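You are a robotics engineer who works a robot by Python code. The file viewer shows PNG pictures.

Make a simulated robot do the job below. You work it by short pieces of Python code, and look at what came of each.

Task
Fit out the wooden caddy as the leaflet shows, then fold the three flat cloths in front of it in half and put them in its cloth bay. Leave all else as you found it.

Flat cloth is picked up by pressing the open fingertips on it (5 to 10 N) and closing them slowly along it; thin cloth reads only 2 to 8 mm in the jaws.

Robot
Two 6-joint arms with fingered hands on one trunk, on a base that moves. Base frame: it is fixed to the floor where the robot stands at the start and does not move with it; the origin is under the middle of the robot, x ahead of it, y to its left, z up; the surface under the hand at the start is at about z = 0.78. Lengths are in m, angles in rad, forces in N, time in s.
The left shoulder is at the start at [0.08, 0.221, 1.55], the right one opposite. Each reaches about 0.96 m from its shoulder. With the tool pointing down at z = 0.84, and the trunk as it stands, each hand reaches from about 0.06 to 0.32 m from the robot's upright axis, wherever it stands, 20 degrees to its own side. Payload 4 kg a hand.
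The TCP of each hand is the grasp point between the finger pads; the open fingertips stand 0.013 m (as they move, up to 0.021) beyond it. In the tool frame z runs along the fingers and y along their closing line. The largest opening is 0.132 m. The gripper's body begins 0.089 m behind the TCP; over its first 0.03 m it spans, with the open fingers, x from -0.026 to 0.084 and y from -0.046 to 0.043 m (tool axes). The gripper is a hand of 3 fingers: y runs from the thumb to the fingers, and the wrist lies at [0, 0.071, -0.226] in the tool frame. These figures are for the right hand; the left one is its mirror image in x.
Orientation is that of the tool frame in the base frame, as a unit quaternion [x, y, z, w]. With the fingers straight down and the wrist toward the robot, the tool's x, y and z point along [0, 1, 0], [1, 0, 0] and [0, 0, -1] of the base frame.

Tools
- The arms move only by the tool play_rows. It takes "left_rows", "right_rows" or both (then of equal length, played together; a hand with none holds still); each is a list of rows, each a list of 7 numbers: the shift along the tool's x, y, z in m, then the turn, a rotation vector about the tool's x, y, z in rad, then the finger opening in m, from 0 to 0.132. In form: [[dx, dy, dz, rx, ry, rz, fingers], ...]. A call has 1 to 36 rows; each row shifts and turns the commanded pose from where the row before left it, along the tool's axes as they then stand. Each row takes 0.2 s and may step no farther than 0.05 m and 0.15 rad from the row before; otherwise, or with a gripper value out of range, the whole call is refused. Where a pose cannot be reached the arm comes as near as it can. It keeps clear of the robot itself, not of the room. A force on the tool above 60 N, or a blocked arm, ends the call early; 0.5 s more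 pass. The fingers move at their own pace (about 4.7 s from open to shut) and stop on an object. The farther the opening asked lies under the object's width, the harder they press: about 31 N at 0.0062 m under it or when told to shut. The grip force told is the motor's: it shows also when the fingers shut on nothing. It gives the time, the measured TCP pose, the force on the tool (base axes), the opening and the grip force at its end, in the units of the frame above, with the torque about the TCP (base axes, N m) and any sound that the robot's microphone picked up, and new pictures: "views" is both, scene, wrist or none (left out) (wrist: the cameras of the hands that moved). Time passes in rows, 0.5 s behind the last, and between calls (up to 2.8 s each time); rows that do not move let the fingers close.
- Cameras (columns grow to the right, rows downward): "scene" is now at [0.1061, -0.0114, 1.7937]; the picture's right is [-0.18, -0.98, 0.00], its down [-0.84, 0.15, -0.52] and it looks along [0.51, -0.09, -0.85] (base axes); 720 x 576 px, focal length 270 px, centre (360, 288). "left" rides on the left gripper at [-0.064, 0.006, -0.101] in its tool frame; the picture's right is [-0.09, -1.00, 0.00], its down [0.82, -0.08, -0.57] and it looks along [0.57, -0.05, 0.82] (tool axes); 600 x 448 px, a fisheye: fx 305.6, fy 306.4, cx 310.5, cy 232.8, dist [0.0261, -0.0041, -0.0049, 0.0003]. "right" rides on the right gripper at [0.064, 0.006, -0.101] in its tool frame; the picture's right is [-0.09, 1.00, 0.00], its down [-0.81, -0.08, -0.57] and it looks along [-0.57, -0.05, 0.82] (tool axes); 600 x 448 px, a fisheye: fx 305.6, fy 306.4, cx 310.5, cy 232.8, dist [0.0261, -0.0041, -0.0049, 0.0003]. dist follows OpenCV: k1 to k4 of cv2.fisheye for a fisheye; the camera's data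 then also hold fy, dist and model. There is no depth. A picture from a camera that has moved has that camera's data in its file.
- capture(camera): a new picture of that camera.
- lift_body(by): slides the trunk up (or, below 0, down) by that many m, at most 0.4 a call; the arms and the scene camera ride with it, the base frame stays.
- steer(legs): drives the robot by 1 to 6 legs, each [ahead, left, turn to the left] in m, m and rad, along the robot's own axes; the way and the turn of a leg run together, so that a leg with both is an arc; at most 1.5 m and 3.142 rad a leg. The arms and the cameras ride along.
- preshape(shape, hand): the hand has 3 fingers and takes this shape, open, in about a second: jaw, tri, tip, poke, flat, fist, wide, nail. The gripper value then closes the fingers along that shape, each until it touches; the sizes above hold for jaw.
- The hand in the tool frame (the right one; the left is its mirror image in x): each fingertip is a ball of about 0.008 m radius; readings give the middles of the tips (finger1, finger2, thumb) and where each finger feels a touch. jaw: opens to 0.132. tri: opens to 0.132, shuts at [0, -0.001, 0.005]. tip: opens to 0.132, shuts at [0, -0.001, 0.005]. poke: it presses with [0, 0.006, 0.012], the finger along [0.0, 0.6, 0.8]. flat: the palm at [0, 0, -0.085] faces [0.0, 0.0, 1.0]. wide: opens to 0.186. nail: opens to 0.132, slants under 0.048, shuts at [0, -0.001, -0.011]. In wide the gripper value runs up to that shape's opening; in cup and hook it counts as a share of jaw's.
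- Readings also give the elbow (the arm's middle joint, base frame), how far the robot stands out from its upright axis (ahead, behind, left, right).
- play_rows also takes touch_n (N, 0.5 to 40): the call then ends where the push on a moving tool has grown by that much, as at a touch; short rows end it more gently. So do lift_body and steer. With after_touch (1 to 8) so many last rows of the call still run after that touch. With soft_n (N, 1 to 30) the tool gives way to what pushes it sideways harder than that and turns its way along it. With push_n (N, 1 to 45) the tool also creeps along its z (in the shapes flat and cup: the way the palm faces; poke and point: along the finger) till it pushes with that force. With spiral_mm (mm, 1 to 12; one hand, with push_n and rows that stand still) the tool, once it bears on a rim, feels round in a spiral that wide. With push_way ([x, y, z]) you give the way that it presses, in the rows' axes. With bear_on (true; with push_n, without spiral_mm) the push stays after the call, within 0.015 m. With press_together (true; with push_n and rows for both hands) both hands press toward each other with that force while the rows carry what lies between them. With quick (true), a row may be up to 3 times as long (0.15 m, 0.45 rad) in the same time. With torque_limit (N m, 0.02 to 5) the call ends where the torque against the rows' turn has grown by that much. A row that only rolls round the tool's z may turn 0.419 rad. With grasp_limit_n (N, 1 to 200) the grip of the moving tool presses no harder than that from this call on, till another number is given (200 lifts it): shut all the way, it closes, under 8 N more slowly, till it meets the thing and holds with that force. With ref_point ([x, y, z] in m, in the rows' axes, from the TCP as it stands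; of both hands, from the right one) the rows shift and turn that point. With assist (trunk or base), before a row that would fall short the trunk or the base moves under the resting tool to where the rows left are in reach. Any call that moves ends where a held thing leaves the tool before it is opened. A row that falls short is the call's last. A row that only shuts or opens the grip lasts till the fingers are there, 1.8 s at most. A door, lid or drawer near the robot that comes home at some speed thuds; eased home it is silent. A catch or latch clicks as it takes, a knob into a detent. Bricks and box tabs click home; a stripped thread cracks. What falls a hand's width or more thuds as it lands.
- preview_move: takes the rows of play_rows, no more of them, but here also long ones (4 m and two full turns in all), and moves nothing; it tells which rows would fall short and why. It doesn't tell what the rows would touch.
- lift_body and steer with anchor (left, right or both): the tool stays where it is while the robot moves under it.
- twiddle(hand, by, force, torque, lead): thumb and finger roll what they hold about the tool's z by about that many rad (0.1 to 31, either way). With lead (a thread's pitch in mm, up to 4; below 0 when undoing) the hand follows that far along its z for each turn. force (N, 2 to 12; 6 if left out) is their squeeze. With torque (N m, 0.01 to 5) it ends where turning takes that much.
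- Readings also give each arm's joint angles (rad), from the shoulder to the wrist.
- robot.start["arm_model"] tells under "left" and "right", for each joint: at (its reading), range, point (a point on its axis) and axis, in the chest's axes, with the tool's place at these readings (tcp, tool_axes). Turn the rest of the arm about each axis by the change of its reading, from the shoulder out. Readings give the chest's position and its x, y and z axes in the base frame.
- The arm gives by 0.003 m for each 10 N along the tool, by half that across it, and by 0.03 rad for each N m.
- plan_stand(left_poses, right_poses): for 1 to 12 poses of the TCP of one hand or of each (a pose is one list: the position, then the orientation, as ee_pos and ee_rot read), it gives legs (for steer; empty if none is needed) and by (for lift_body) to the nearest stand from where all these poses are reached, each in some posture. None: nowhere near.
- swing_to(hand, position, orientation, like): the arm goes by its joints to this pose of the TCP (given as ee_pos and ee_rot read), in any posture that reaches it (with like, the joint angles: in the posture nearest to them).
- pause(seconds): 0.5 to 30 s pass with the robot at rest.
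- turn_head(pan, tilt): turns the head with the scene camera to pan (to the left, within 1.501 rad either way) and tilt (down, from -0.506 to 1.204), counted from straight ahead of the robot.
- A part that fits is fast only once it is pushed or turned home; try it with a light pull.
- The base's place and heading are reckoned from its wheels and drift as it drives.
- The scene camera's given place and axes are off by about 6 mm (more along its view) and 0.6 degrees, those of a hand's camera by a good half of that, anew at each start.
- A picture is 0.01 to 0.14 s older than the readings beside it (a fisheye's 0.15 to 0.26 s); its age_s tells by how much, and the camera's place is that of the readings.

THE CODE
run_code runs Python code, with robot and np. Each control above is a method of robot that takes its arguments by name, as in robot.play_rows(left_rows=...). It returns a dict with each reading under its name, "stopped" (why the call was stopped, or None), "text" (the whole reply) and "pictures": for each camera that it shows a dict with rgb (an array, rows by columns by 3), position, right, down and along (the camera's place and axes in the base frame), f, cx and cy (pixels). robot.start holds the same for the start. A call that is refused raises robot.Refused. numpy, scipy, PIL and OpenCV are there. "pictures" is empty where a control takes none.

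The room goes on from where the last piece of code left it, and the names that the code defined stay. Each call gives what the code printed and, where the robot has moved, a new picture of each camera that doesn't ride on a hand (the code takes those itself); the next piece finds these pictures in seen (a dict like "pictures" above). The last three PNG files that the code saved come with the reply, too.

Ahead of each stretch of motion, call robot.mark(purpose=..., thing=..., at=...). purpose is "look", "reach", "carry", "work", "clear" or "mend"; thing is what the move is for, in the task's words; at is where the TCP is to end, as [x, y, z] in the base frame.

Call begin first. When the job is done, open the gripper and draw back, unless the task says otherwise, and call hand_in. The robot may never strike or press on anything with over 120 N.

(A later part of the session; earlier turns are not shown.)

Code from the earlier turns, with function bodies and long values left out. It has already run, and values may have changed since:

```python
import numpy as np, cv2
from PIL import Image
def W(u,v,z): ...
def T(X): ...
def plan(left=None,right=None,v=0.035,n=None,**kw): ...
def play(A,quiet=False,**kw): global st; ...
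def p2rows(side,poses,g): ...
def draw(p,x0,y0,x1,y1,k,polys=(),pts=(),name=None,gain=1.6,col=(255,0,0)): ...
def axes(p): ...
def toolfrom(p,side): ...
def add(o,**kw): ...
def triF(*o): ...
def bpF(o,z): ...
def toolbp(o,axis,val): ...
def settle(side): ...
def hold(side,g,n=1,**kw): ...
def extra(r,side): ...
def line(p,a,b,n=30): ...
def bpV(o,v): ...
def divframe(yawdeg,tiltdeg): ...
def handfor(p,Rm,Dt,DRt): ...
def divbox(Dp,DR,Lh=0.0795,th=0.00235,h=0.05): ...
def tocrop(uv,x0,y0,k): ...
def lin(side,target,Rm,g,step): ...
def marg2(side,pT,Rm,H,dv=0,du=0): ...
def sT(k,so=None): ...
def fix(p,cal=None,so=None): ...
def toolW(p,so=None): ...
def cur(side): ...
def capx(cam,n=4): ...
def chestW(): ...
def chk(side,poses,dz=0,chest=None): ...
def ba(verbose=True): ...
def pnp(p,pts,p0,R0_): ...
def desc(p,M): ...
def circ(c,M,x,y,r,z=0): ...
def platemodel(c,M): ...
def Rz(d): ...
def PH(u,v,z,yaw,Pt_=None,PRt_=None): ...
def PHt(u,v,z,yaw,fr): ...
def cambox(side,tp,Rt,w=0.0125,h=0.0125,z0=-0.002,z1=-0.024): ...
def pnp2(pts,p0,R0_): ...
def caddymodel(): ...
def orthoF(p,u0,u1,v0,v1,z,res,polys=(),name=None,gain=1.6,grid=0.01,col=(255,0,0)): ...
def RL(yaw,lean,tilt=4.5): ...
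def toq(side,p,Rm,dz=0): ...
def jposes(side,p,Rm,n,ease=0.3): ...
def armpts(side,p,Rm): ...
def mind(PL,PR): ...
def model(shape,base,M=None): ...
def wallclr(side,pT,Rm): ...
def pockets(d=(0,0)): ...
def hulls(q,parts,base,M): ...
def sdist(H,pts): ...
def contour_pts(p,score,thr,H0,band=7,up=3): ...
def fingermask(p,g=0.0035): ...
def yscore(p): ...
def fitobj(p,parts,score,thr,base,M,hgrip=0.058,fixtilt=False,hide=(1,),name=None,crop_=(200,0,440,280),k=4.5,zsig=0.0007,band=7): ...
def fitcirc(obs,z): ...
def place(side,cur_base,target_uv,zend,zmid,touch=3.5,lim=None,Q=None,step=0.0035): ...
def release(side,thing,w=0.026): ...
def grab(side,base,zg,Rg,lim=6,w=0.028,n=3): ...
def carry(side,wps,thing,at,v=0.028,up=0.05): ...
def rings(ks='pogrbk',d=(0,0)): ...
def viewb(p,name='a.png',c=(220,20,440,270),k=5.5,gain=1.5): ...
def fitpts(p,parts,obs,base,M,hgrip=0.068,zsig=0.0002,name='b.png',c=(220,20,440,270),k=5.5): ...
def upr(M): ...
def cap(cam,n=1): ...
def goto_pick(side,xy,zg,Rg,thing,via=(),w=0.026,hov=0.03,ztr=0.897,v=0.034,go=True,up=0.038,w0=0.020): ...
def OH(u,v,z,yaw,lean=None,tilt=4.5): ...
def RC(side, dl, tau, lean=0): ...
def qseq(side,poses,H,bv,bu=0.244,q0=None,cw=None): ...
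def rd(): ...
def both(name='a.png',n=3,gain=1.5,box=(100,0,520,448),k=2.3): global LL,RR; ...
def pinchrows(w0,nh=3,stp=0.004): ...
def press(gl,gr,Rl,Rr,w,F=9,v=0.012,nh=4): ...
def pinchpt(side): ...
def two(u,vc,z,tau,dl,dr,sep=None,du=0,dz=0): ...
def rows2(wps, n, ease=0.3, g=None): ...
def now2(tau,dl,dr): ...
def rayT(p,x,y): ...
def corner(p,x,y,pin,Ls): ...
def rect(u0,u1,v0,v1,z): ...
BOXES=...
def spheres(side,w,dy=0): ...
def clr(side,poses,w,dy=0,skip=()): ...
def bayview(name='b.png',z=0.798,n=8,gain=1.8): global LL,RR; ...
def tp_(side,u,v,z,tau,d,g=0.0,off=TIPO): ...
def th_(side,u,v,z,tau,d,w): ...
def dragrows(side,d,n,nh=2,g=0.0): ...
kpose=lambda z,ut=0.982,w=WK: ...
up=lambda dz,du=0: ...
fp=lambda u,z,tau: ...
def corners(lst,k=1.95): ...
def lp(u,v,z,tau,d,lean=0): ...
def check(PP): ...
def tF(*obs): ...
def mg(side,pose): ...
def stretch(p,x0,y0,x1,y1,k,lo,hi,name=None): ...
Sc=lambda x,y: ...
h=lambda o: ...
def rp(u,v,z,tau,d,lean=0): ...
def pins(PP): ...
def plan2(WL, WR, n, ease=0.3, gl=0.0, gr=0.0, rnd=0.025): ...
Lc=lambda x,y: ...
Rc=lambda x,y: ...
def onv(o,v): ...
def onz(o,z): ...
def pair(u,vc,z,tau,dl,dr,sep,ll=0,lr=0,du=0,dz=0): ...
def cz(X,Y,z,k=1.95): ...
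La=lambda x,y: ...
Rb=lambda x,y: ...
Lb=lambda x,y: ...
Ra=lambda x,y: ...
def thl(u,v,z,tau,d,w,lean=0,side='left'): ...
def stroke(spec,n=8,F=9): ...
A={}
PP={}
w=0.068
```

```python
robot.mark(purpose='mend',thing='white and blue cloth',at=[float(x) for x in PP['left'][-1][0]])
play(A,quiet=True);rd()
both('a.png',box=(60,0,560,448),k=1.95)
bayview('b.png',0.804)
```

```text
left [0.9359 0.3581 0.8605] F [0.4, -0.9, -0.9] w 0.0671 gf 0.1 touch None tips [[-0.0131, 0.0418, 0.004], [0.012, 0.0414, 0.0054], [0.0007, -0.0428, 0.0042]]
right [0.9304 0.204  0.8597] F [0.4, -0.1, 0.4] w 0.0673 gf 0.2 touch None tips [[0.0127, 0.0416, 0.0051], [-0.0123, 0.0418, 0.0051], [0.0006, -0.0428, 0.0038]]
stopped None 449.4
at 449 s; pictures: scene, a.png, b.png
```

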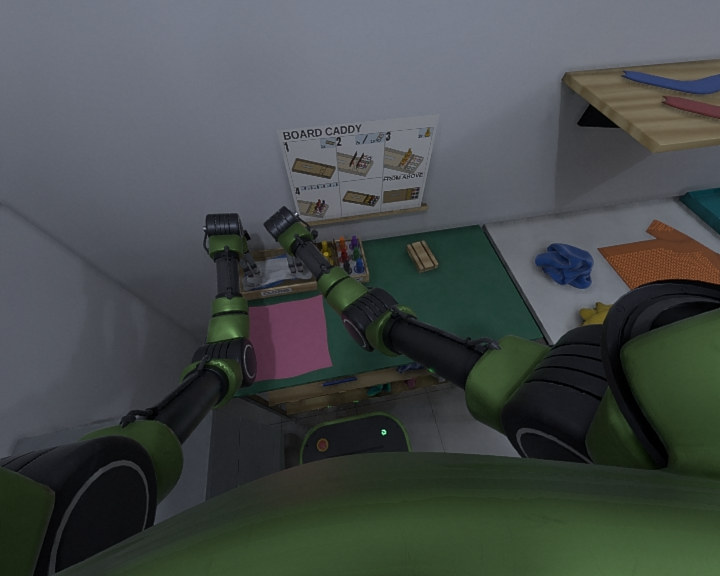

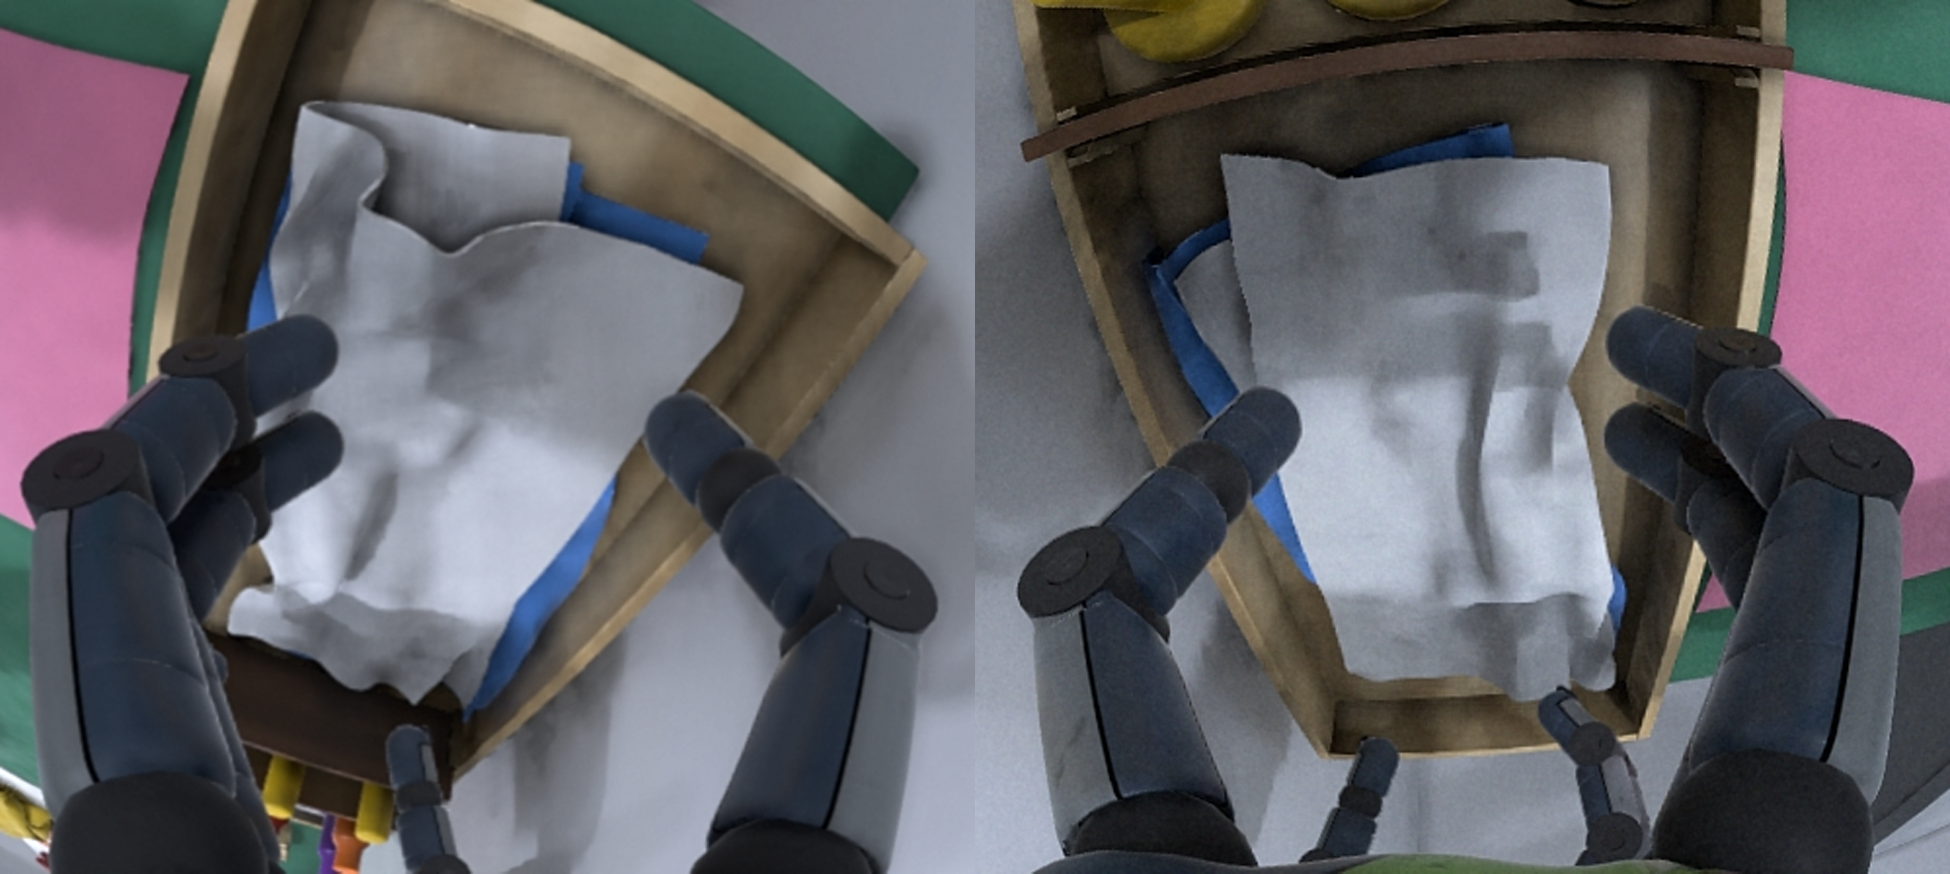

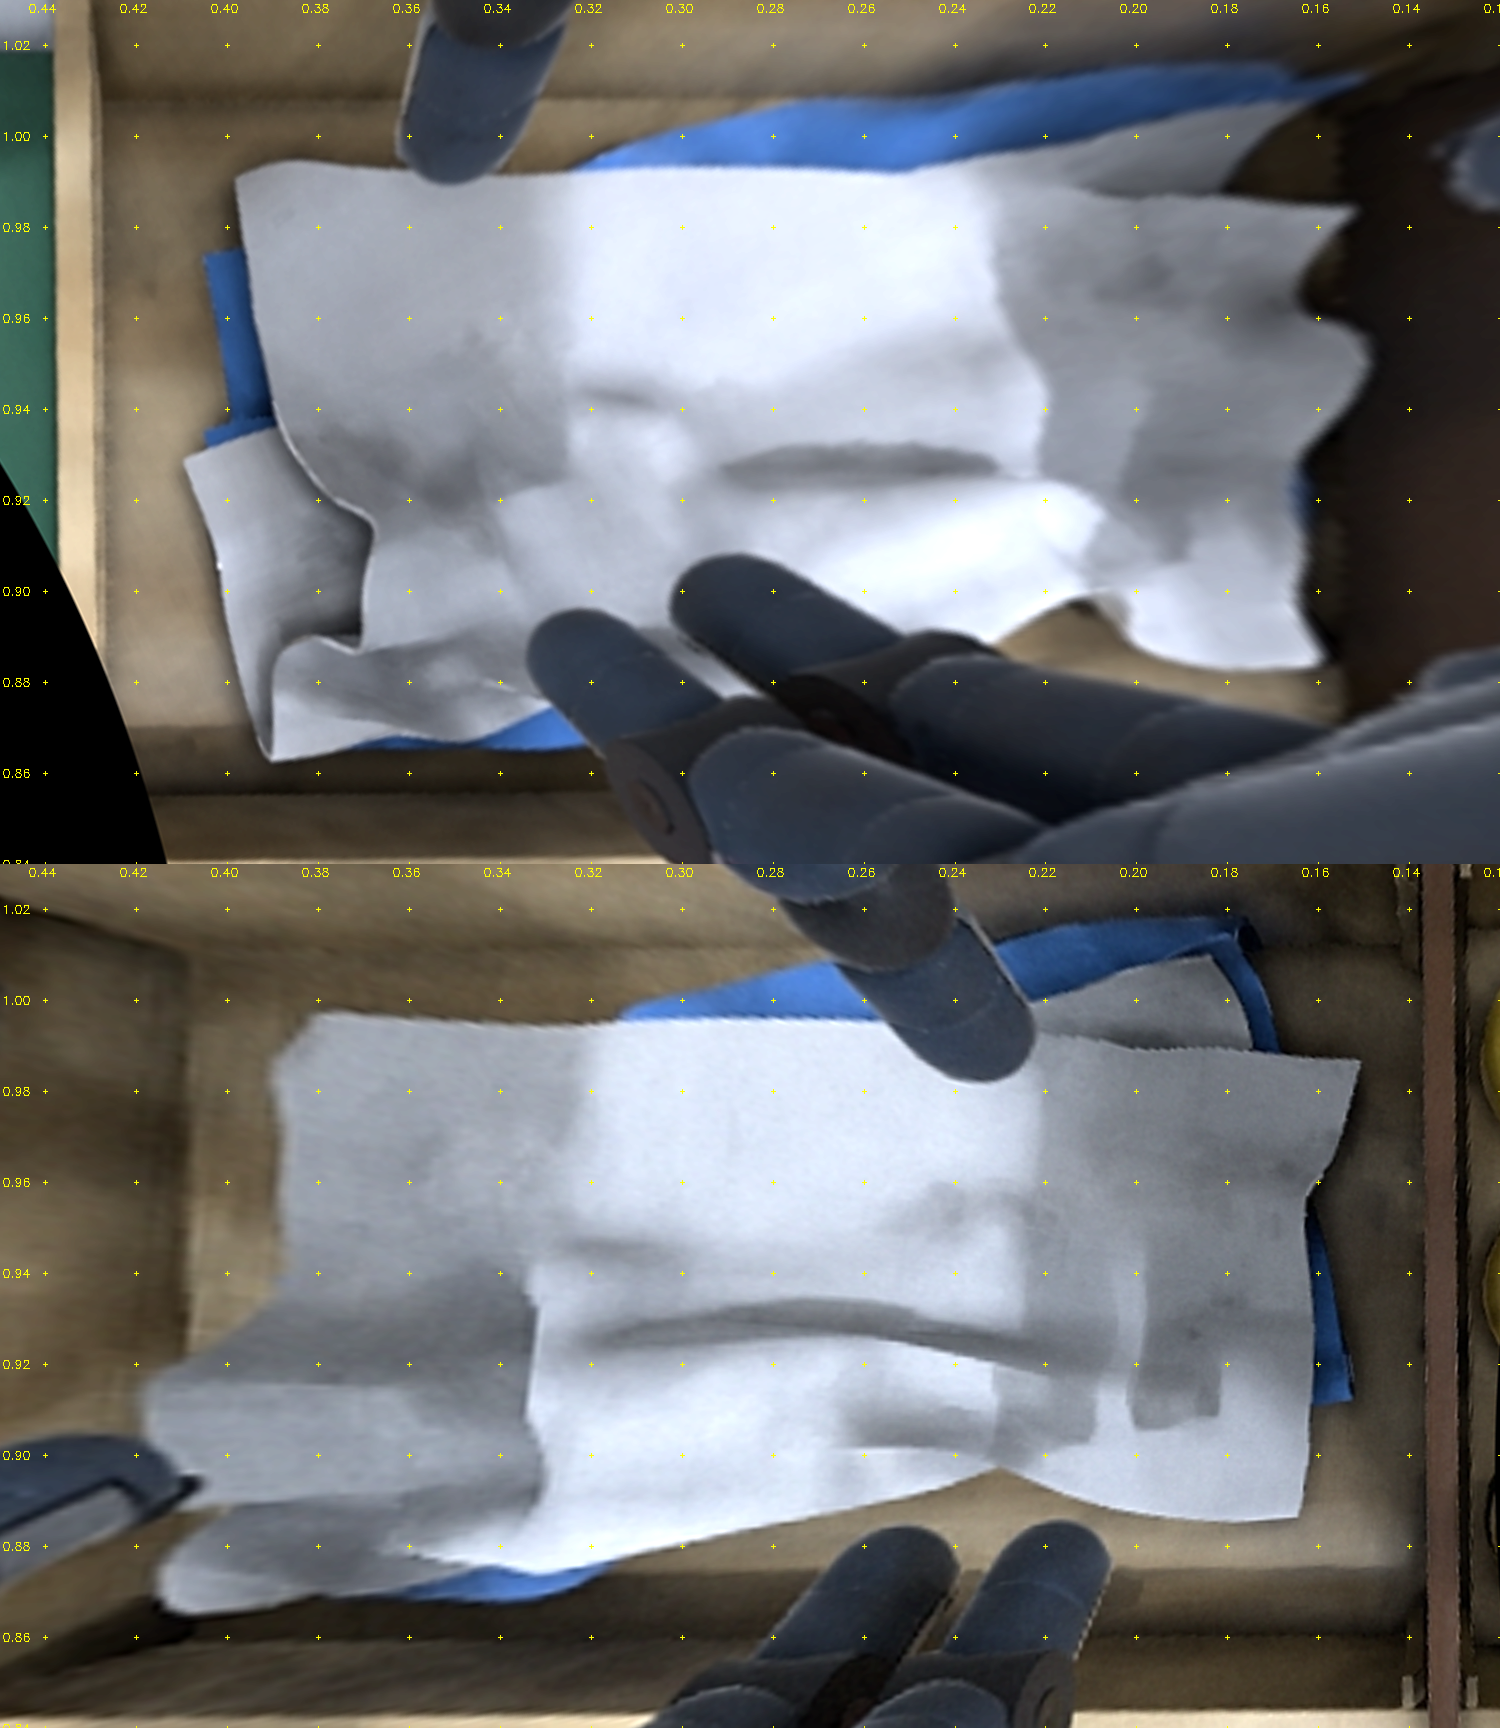

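```python
LL=capx('left',10);RR=capx('right',10)
def zoom(p,box,k,gain=1.7):
    im=p['rgb'][box[1]:box[3],box[0]:box[2]].astype(np.float32)*gain
    return cv2.resize(np.clip(im,0,255).astype(np.uint8),None,fx=k,fy=k,interpolation=cv2.INTER_CUBIC)
Image.fromarray(zoom(LL,(170,30,460,200),6)).save('a.png')
Image.fromarray(zoom(RR,(130,40,420,210),6,2.2)).save('b.png')
Image.fromarray(np.vstack([zoom(RR,(190,270,420,380),7,1.8),zoom(LL,(150,280,380,390),7,1.6)])).save('c.png')
```

```text
at 449 s; pictures: a.png, b.png, c.png
```

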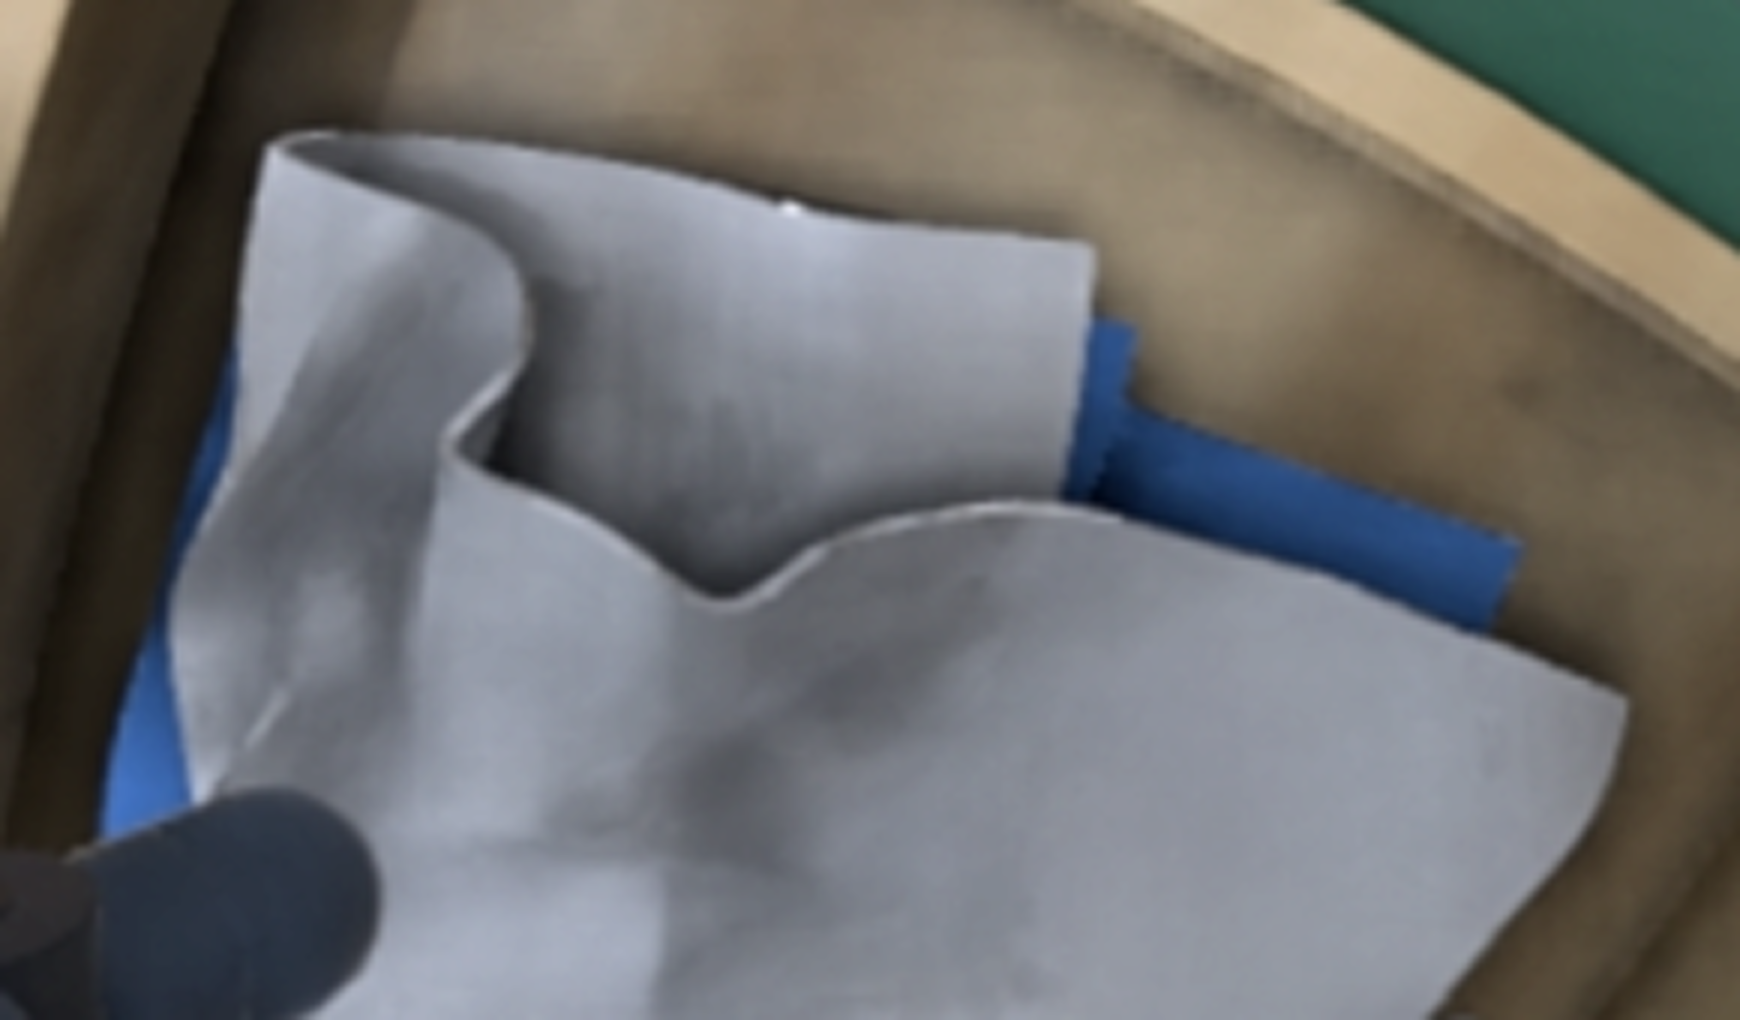

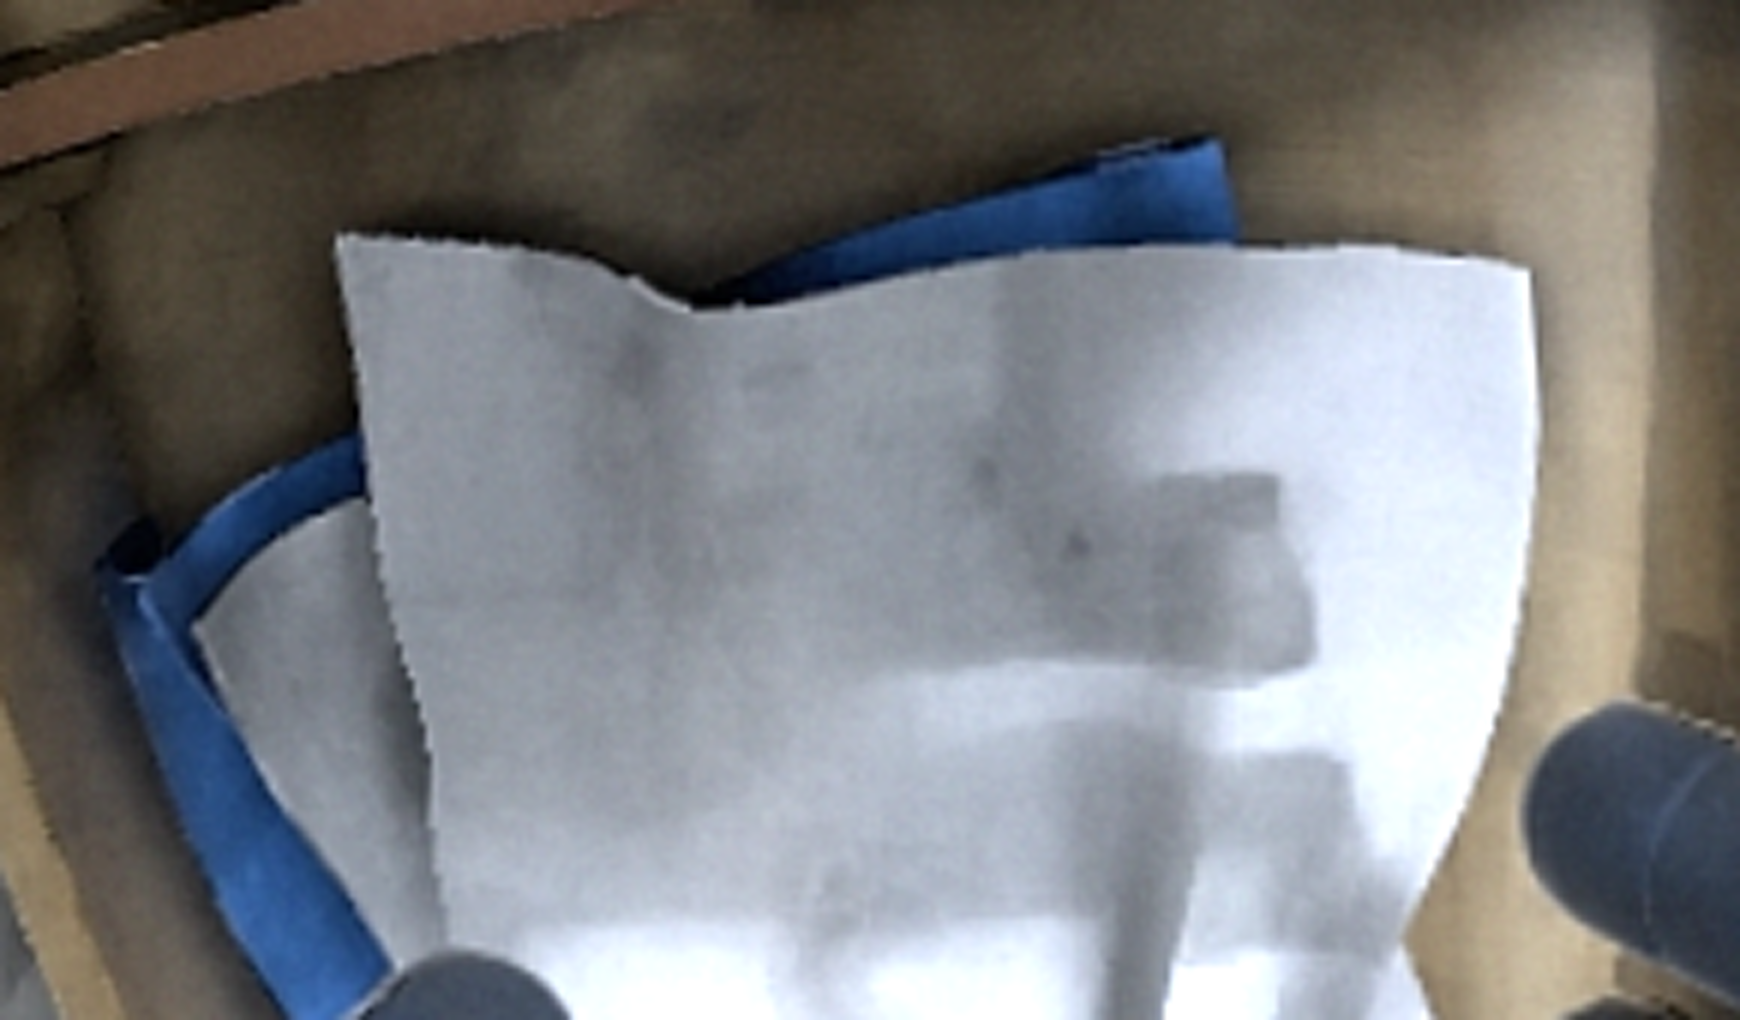

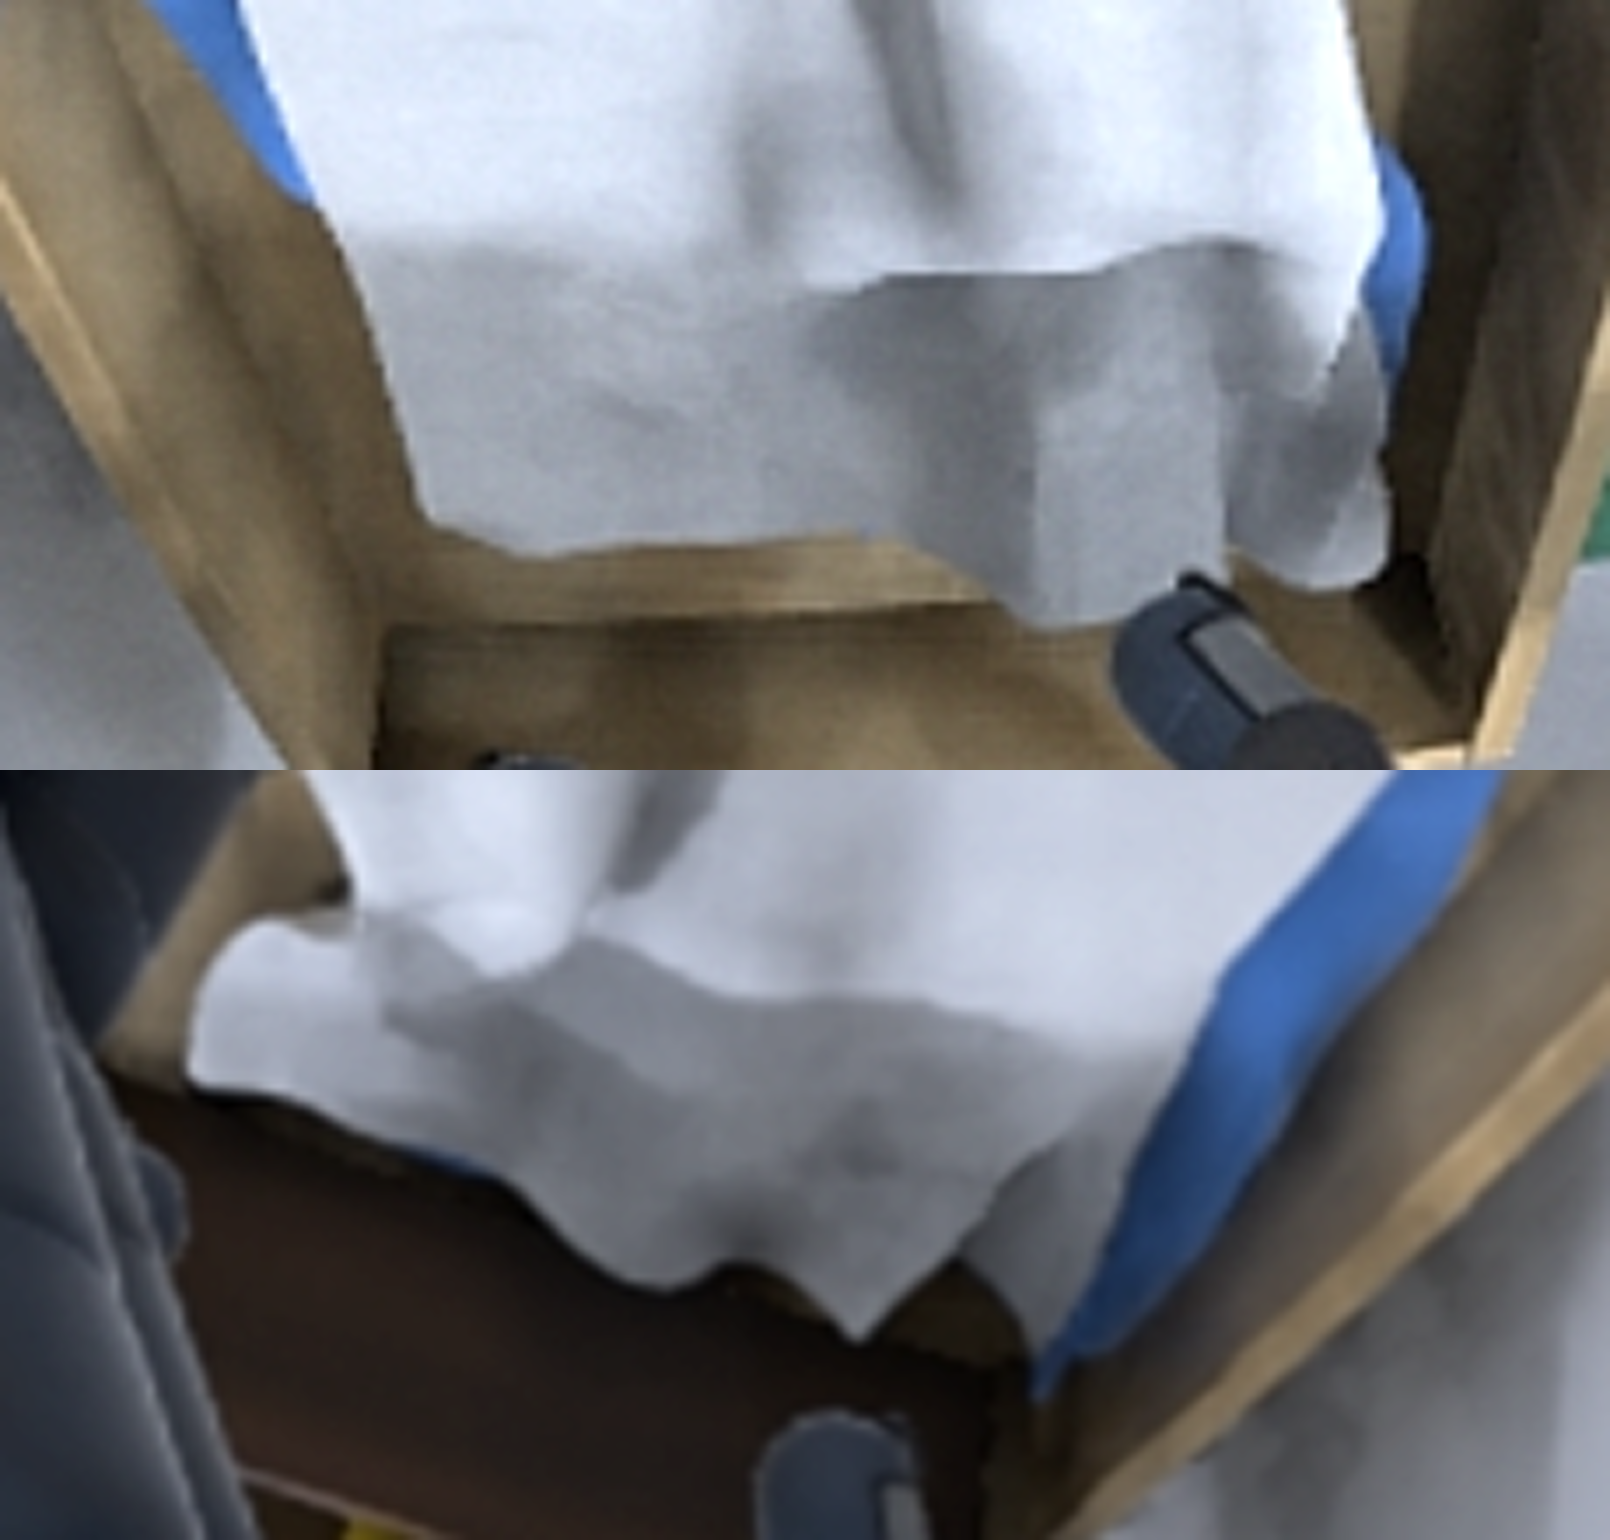

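```python
print(BOXES)
La=lambda X,Y:(LL,170+X/6,30+Y/6); Rc=lambda X,Y:(RR,190+X/7,270+Y/7); Lc=lambda X,Y:(LL,150+X/7,280+(Y-770)/7); Rb=lambda X,Y:(RR,130+X/6,40+Y/6)
print('upper corner',tF(La(1628,700),Rc(425,515)))
print('peak2',tF(La(720,603),Rc(1045,628)))
print('peak1',tF(La(445,440),Rc(1225,570)))
print('fold',tF(La(272,150),Rc(1385,560)))
print('R upper corner',tF(Lc(858,1342),Rb(338,236)))
print('R hump',tF(Lc(660,1290),Rb(700,312)))
print('R fold',tF(Lc(190,1082),Rb(1530,270)))
print('R lower corner',tF(Lc(1035,1365),Rb(195,625)))
```

```text
{'front': (0.846, 0.857, -0.034, 0.434, 0.78, 0.827), 'back': (1.012, 1.022, -0.034, 0.434, 0.78, 0.827), 'left': (0.846, 1.022, 0.425, 0.434, 0.78, 0.827), 'div': (0.855, 1.014, 0.135, 0.141, 0.78, 0.846), 'pegs': (0.87, 1.0, 0.094, 0.112, 0.78, 0.863), 'bott': (0.87, 1.002, -0.017, 0.053, 0.78, 0.87), 'floor': (0.846, 1.022, -0.034, 0.434, 0.78, 0.794), 'table': (0.548, 1.05, -0.54, 0.46, 0.7, 0.7815), 'wall': (1.04, 1.2, -1, 1, 0.7, 2), 'ledge': (1.012, 1.05, -0.29, 0.205, 0.924, 0.942), 'leaf': (1.02, 1.05, -0.27, 0.19, 0.94, 1.25), 'stand': (0.856, 0.98, -0.3, -0.206, 0.78, 0.81)}
upper corner (array([1.   , 0.397, 0.792]), [0.0023, 0.0023], 1.336)
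peak2 (array([0.915, 0.376, 0.828]), [0.0009, 0.0009], 1.29)
peak1 (array([0.891, 0.377, 0.822]), [0.0014, 0.0014], 1.269)
fold (array([0.868, 0.392, 0.814]), [0.0009, 0.0009], 1.253)
R upper corner (array([0.986, 0.151, 0.804]), [0.0007, 0.0007], 1.281)
R hump (array([0.954, 0.162, 0.812]), [0.0005, 0.0005], 1.263)
R fold (array([0.886, 0.164, 0.807]), [0.0008, 0.0008], 1.21)
R lower corner (array([1.002, 0.18 , 0.817]), [0.0006, 0.0006], 1.305)
at 449 s; pictures: none, as the robot has not moved
```

```python
def fil(u,v,z,tau,d,w,lean=0,side='left'):
    M=RC(side,d,tau,lean);return (W(u,v,z)-M@np.array([0,(w/2+0.008),0.005]),M,w)
for tau in (10,0,-10,-20,-28):
  for w in (0.02,0.035):
    for d in (20,):
        out=[]
        for z in (0.803,0.815):
            for u in np.arange(0.865,0.91,0.001):
                P_=fil(u,0.36,z,tau,d,w);c=clr('left',[P_[:2]],w,skip=('floor',))
                if c[0][1][0]>0.002: out.append(round(u,3));break
        print('L',tau,w,out,mg('left',P_))
for tau in (10,0,-10,-20,-28):
  for w in (0.025,):
    for d in (0,):
        out=[]
        for z in (0.803,0.815):
            for u in np.arange(0.865,0.91,0.001):
                P_=fil(u,0.195,z,tau,d,w,side='right');c=clr('right',[P_[:2]],w,skip=('floor',))
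                if c[0][1][0]>0.002: out.append(round(u,3));break
        print('R',tau,w,out,mg('right',P_))
a=orthoF(LL,0.85,0.96,0.29,0.43,0.818,0.00013,gain=1.8,grid=0.01);b=orthoF(RR,0.85,0.96,0.29,0.43,0.818,0.00013,gain=1.8,grid=0.01)
Image.fromarray(np.vstack([a,b])).save('a.png')
```

```text
L 10 0.02 [np.float64(0.898), np.float64(0.891)] 0.25
L 10 0.035 [np.float64(0.897), np.float64(0.891)] 0.25
L 0 0.02 [np.float64(0.889), np.float64(0.885)] 0.21
L 0 0.035 [np.float64(0.889), np.float64(0.885)] 0.21
L -10 0.02 [np.float64(0.885), np.float64(0.879)] 0.18
L -10 0.035 [np.float64(0.885), np.float64(0.879)] 0.18
L -20 0.02 [np.float64(0.877)] 0.16
L -20 0.035 [np.float64(0.877)] 0.16
L -28 0.02 [np.float64(0.875)] 0.16
L -28 0.035 [np.float64(0.875)] 0.16
R 10 0.025 [np.float64(0.894), np.float64(0.888)] 0.61
R 0 0.025 [np.float64(0.886), np.float64(0.882)] 0.52
R -10 0.025 [np.float64(0.882), np.float64(0.876)] 0.46
R -20 0.025 [np.float64(0.874)] -1.0
R -28 0.025 [np.float64(0.872)] -1.0
at 449 s; pictures: a.png
```

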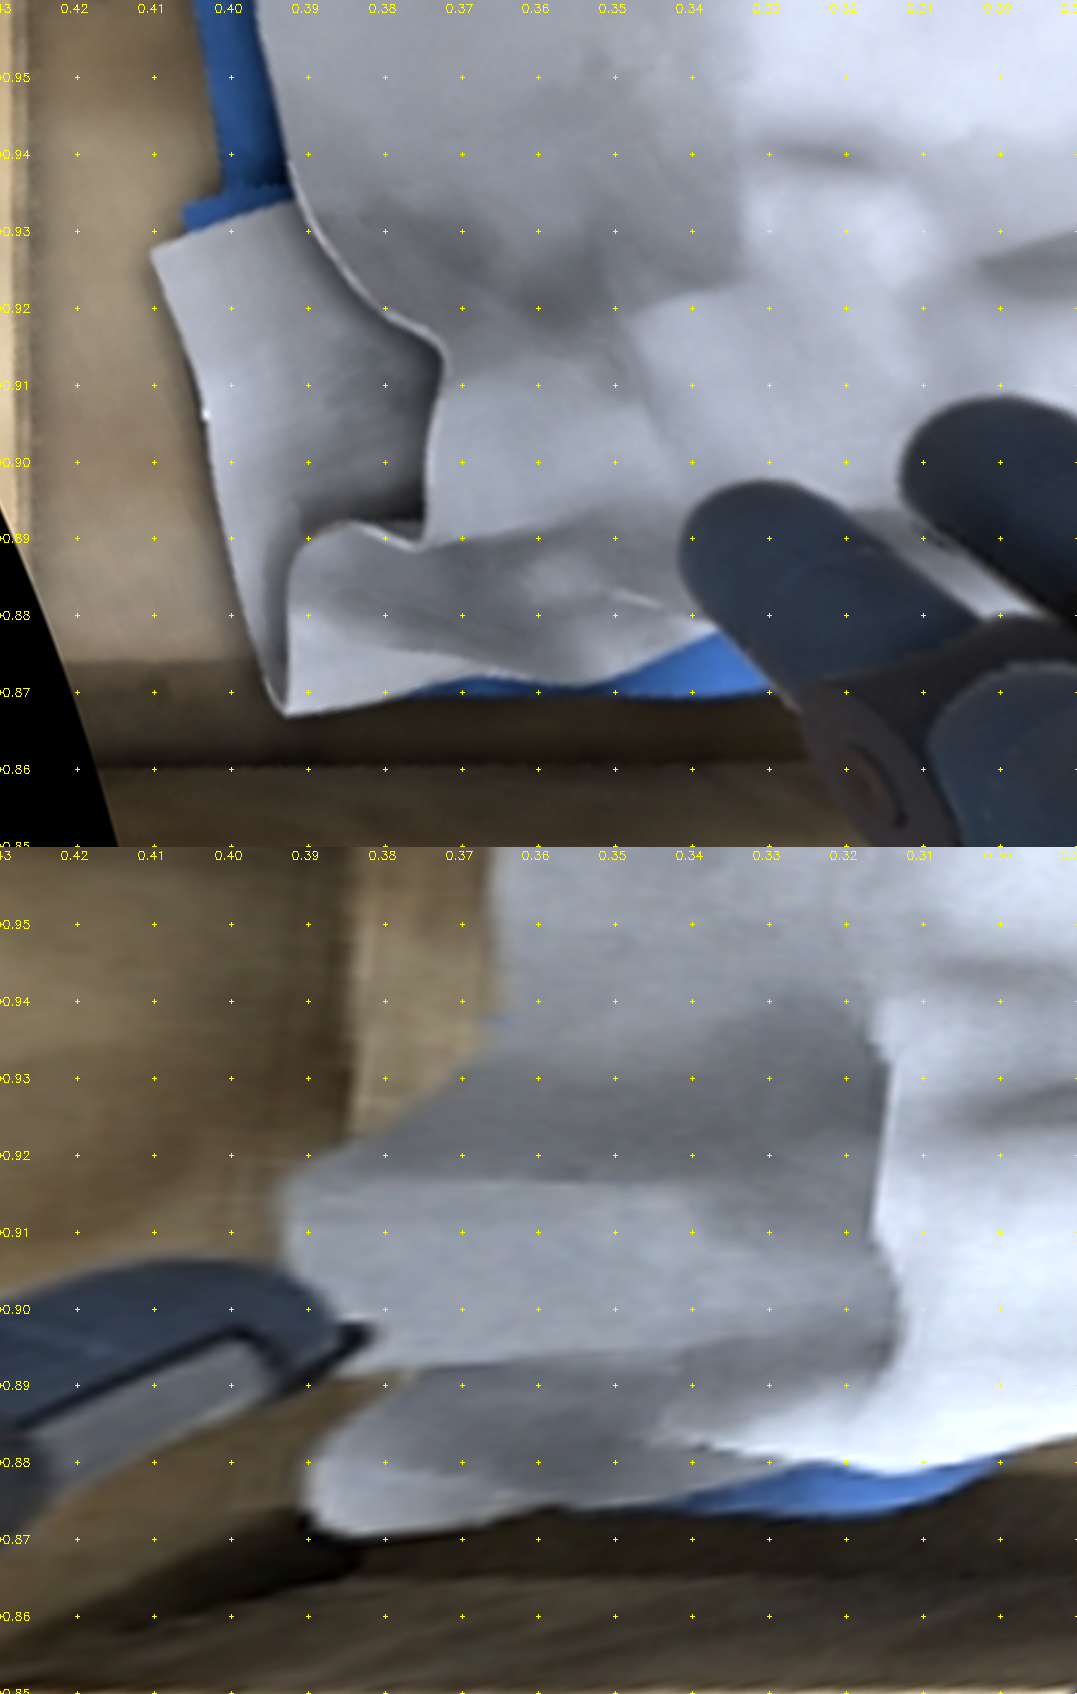

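```python
w=0.021
P1=fil(0.884,0.354,0.842,-5,20,w);P2=fil(0.883,0.354,0.8175,-6,20,w)
A,PP=plan(left=[P1,P2],n=13)
for r_ in A['left_rows']: r_[6]=w
print(clr('left',PP['left'][6:],w,skip=('floor',)),clr('left',PP['left'][:8],0.05,skip=('floor',)))
print([T(p).round(3).tolist() for p,M in PP['left']])
tw=lambda P_,y:T(P_[0]+P_[1]@np.array(y)).round(4)
print('thumb',tw(P2,[0,-w/2-0.009,0.004]),'f',tw(P2,[0.012,w/2+0.008,0.005]),tw(P2,[-0.012,w/2+0.008,0.005]))
print(mind(PP['left'],[cur('right')]*13))
```

```text
left rows 13 min margin 0.19 at 2 end 0.2 [ 0.01  0.44  0.    1.32 -0.23 -1.19 -2.8 ]
[('front', (0.0057, 6)), ('table', (0.0243, 6)), ('left', (0.0436, 6))] [('front', (0.0081, 7)), ('wall', (0.0348, 0)), ('table', (0.0442, 7))]
[[0.934, 0.358, 0.86], [0.931, 0.358, 0.859], [0.927, 0.359, 0.857], [0.921, 0.359, 0.854], [0.916, 0.359, 0.852], [0.91, 0.36, 0.849], [0.906, 0.36, 0.846], [0.903, 0.36, 0.842], [0.902, 0.36, 0.836], [0.901, 0.36, 0.83], [0.901, 0.36, 0.826], [0.901, 0.36, 0.822], [0.901, 0.36, 0.821]]
thumb [0.9186 0.367  0.8148] f [0.8871 0.3427 0.8171] [0.8789 0.3653 0.8179]
[0.15 0.15 0.14 0.14 0.14 0.14 0.14 0.14 0.14 0.14 0.14 0.14 0.14]
at 449 s; pictures: none, as the robot has not moved
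```

```python
robot.mark(purpose='mend',thing='white cloth',at=[float(x) for x in P2[0]])
play(A,quiet=True,grasp_limit_n=200);rd()
LL=capx('left',8);RR=capx('right',8)
Image.fromarray(np.hstack([zoom(LL,(170,60,450,330),3.4),zoom(RR,(220,230,430,380),6.12,1.8)[:918]])).save('a.png')
```

```text
left [0.9007 0.36   0.8205] F [0.3, -0.9, 1.2] w 0.0218 gf 0.1 touch None tips [[-0.0122, 0.0183, 0.0052], [0.0126, 0.0189, 0.0051], [-0.001, -0.0201, 0.0041]]
right [0.9304 0.204  0.8593] F [0.5, 0.0, 0.4] w 0.0675 gf 0.0 touch None tips [[0.0124, 0.0426, 0.0054], [-0.0123, 0.0418, 0.0051], [0.0006, -0.0428, 0.0038]]
stopped None 452.3
at 452 s; pictures: scene
```

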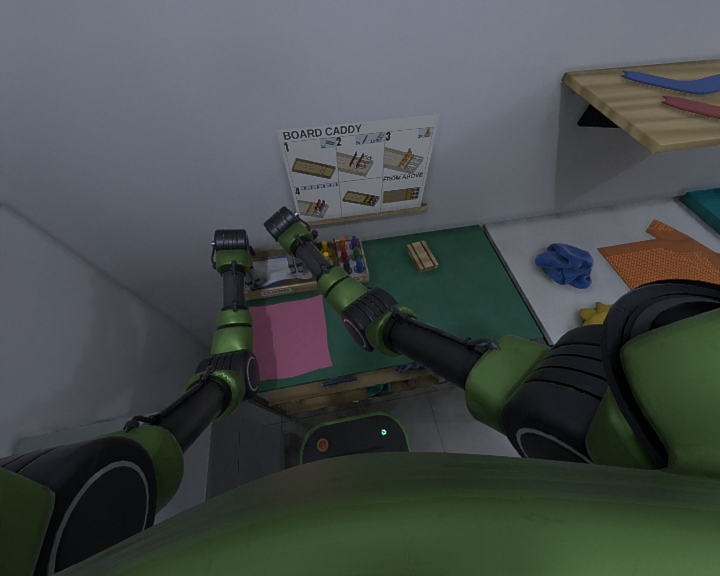

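```python
import os
print(os.path.getsize('a.png'),Image.open('a.png').size)
Image.fromarray(zoom(LL,(170,60,450,330),4)).save('d.png')
Image.fromarray(zoom(RR,(220,230,430,380),6,1.8)).save('e.png')
```

```text
1296398 (2237, 918)
at 452 s; pictures: d.png, e.png
```

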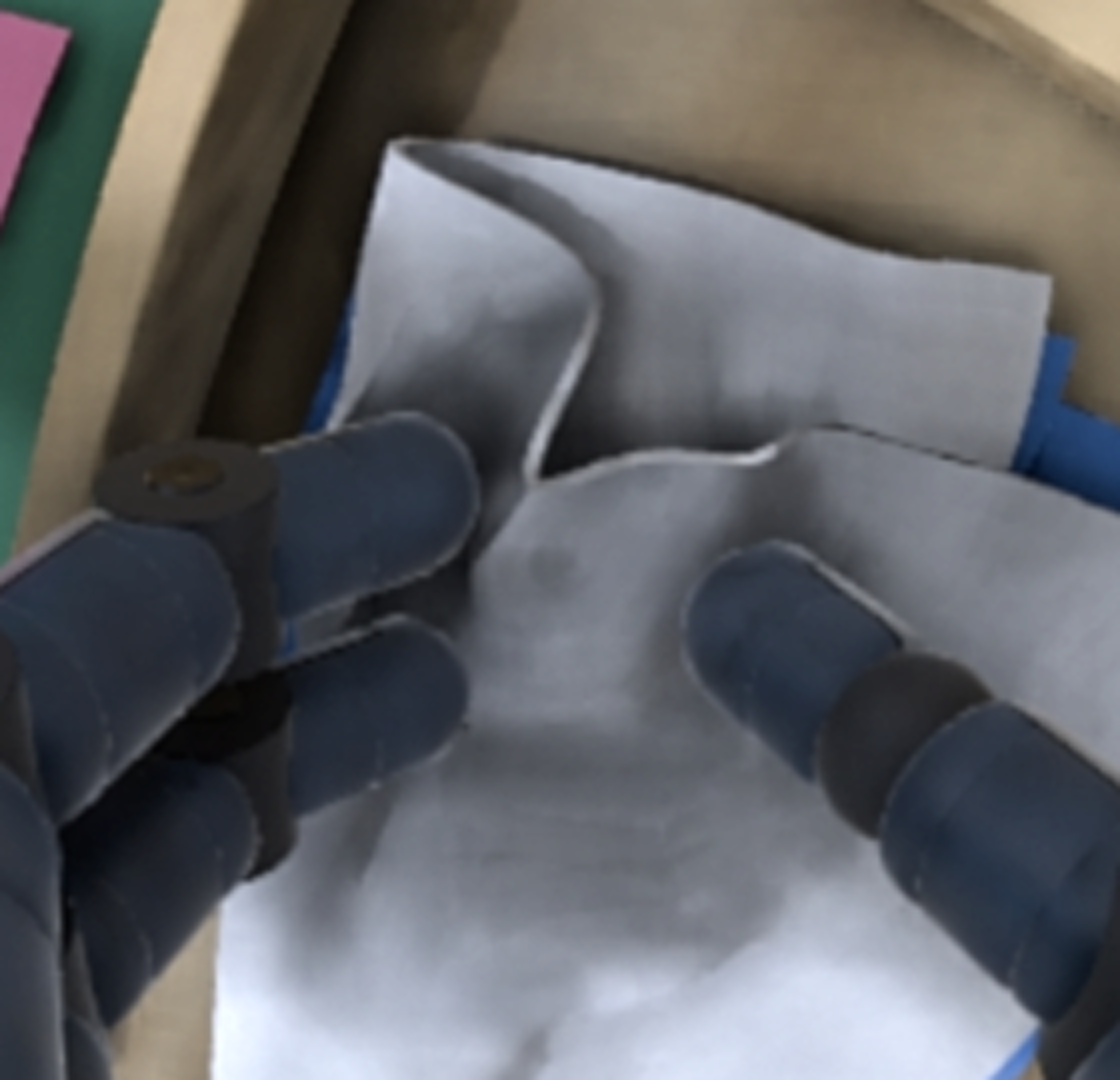

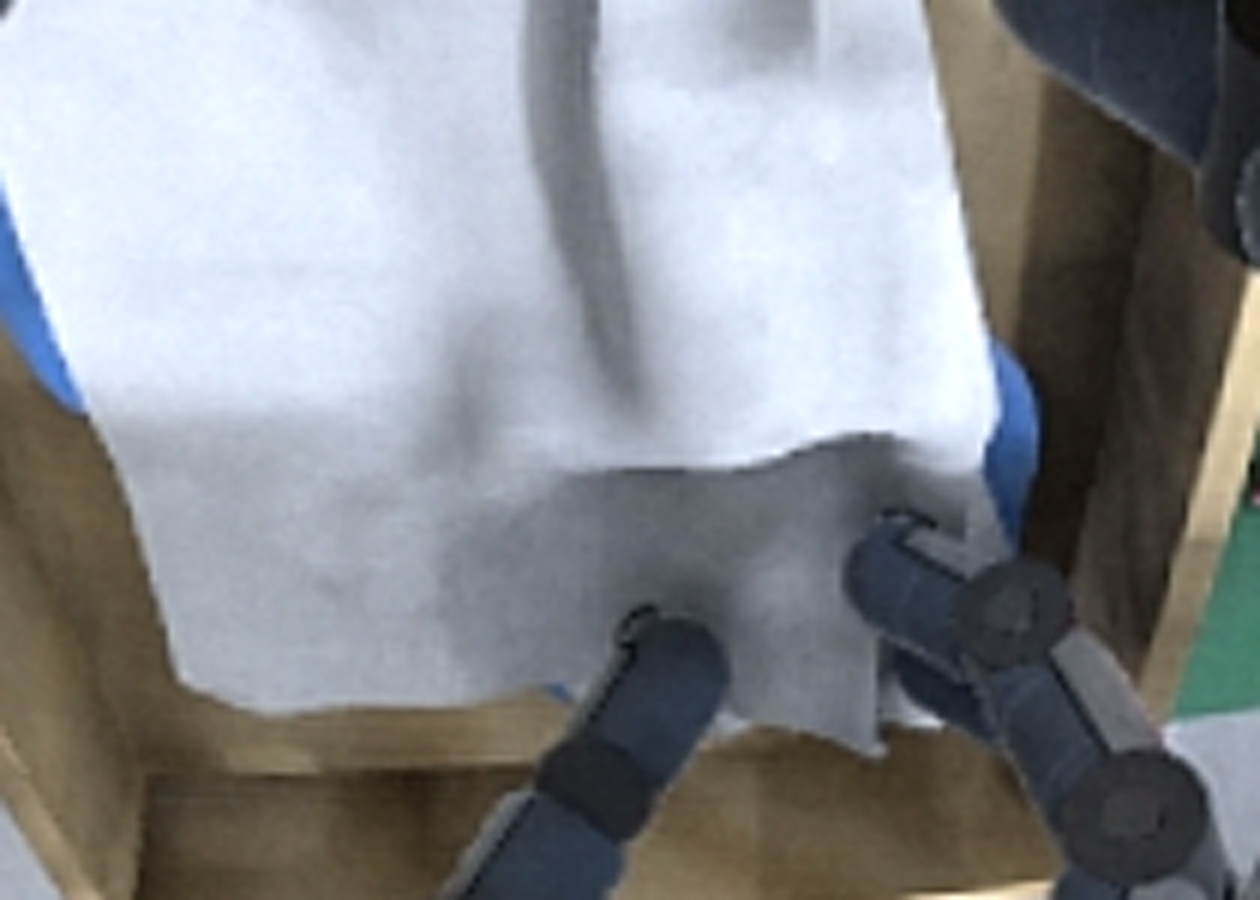

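```python
z0=[0,0,0,0,0,0,0.0]
play({'left_rows':[z0]*2},quiet=True);rd()
LL=capx('left',8);RR=capx('right',8)
Image.fromarray(zoom(LL,(170,60,450,330),4)).save('d.png')
Image.fromarray(zoom(RR,(220,230,430,380),6,1.8)).save('e.png')
```

```text
left [0.9007 0.3599 0.8205] F [0.1, -0.7, 1.5] w 0.0 gf 30.7 touch None tips [[-0.0115, 0.0061, 0.0073], [0.0119, -0.0002, 0.003], [0.0003, -0.0006, 0.0024]]
right [0.9304 0.204  0.8593] F [0.2, -0.2, 0.4] w 0.0675 gf 0.1 touch None tips [[0.0124, 0.0426, 0.0054], [-0.0123, 0.0418, 0.0051], [0.0006, -0.0428, 0.0038]]
stopped None 454.5
at 455 s; pictures: scene, d.png, e.png
```

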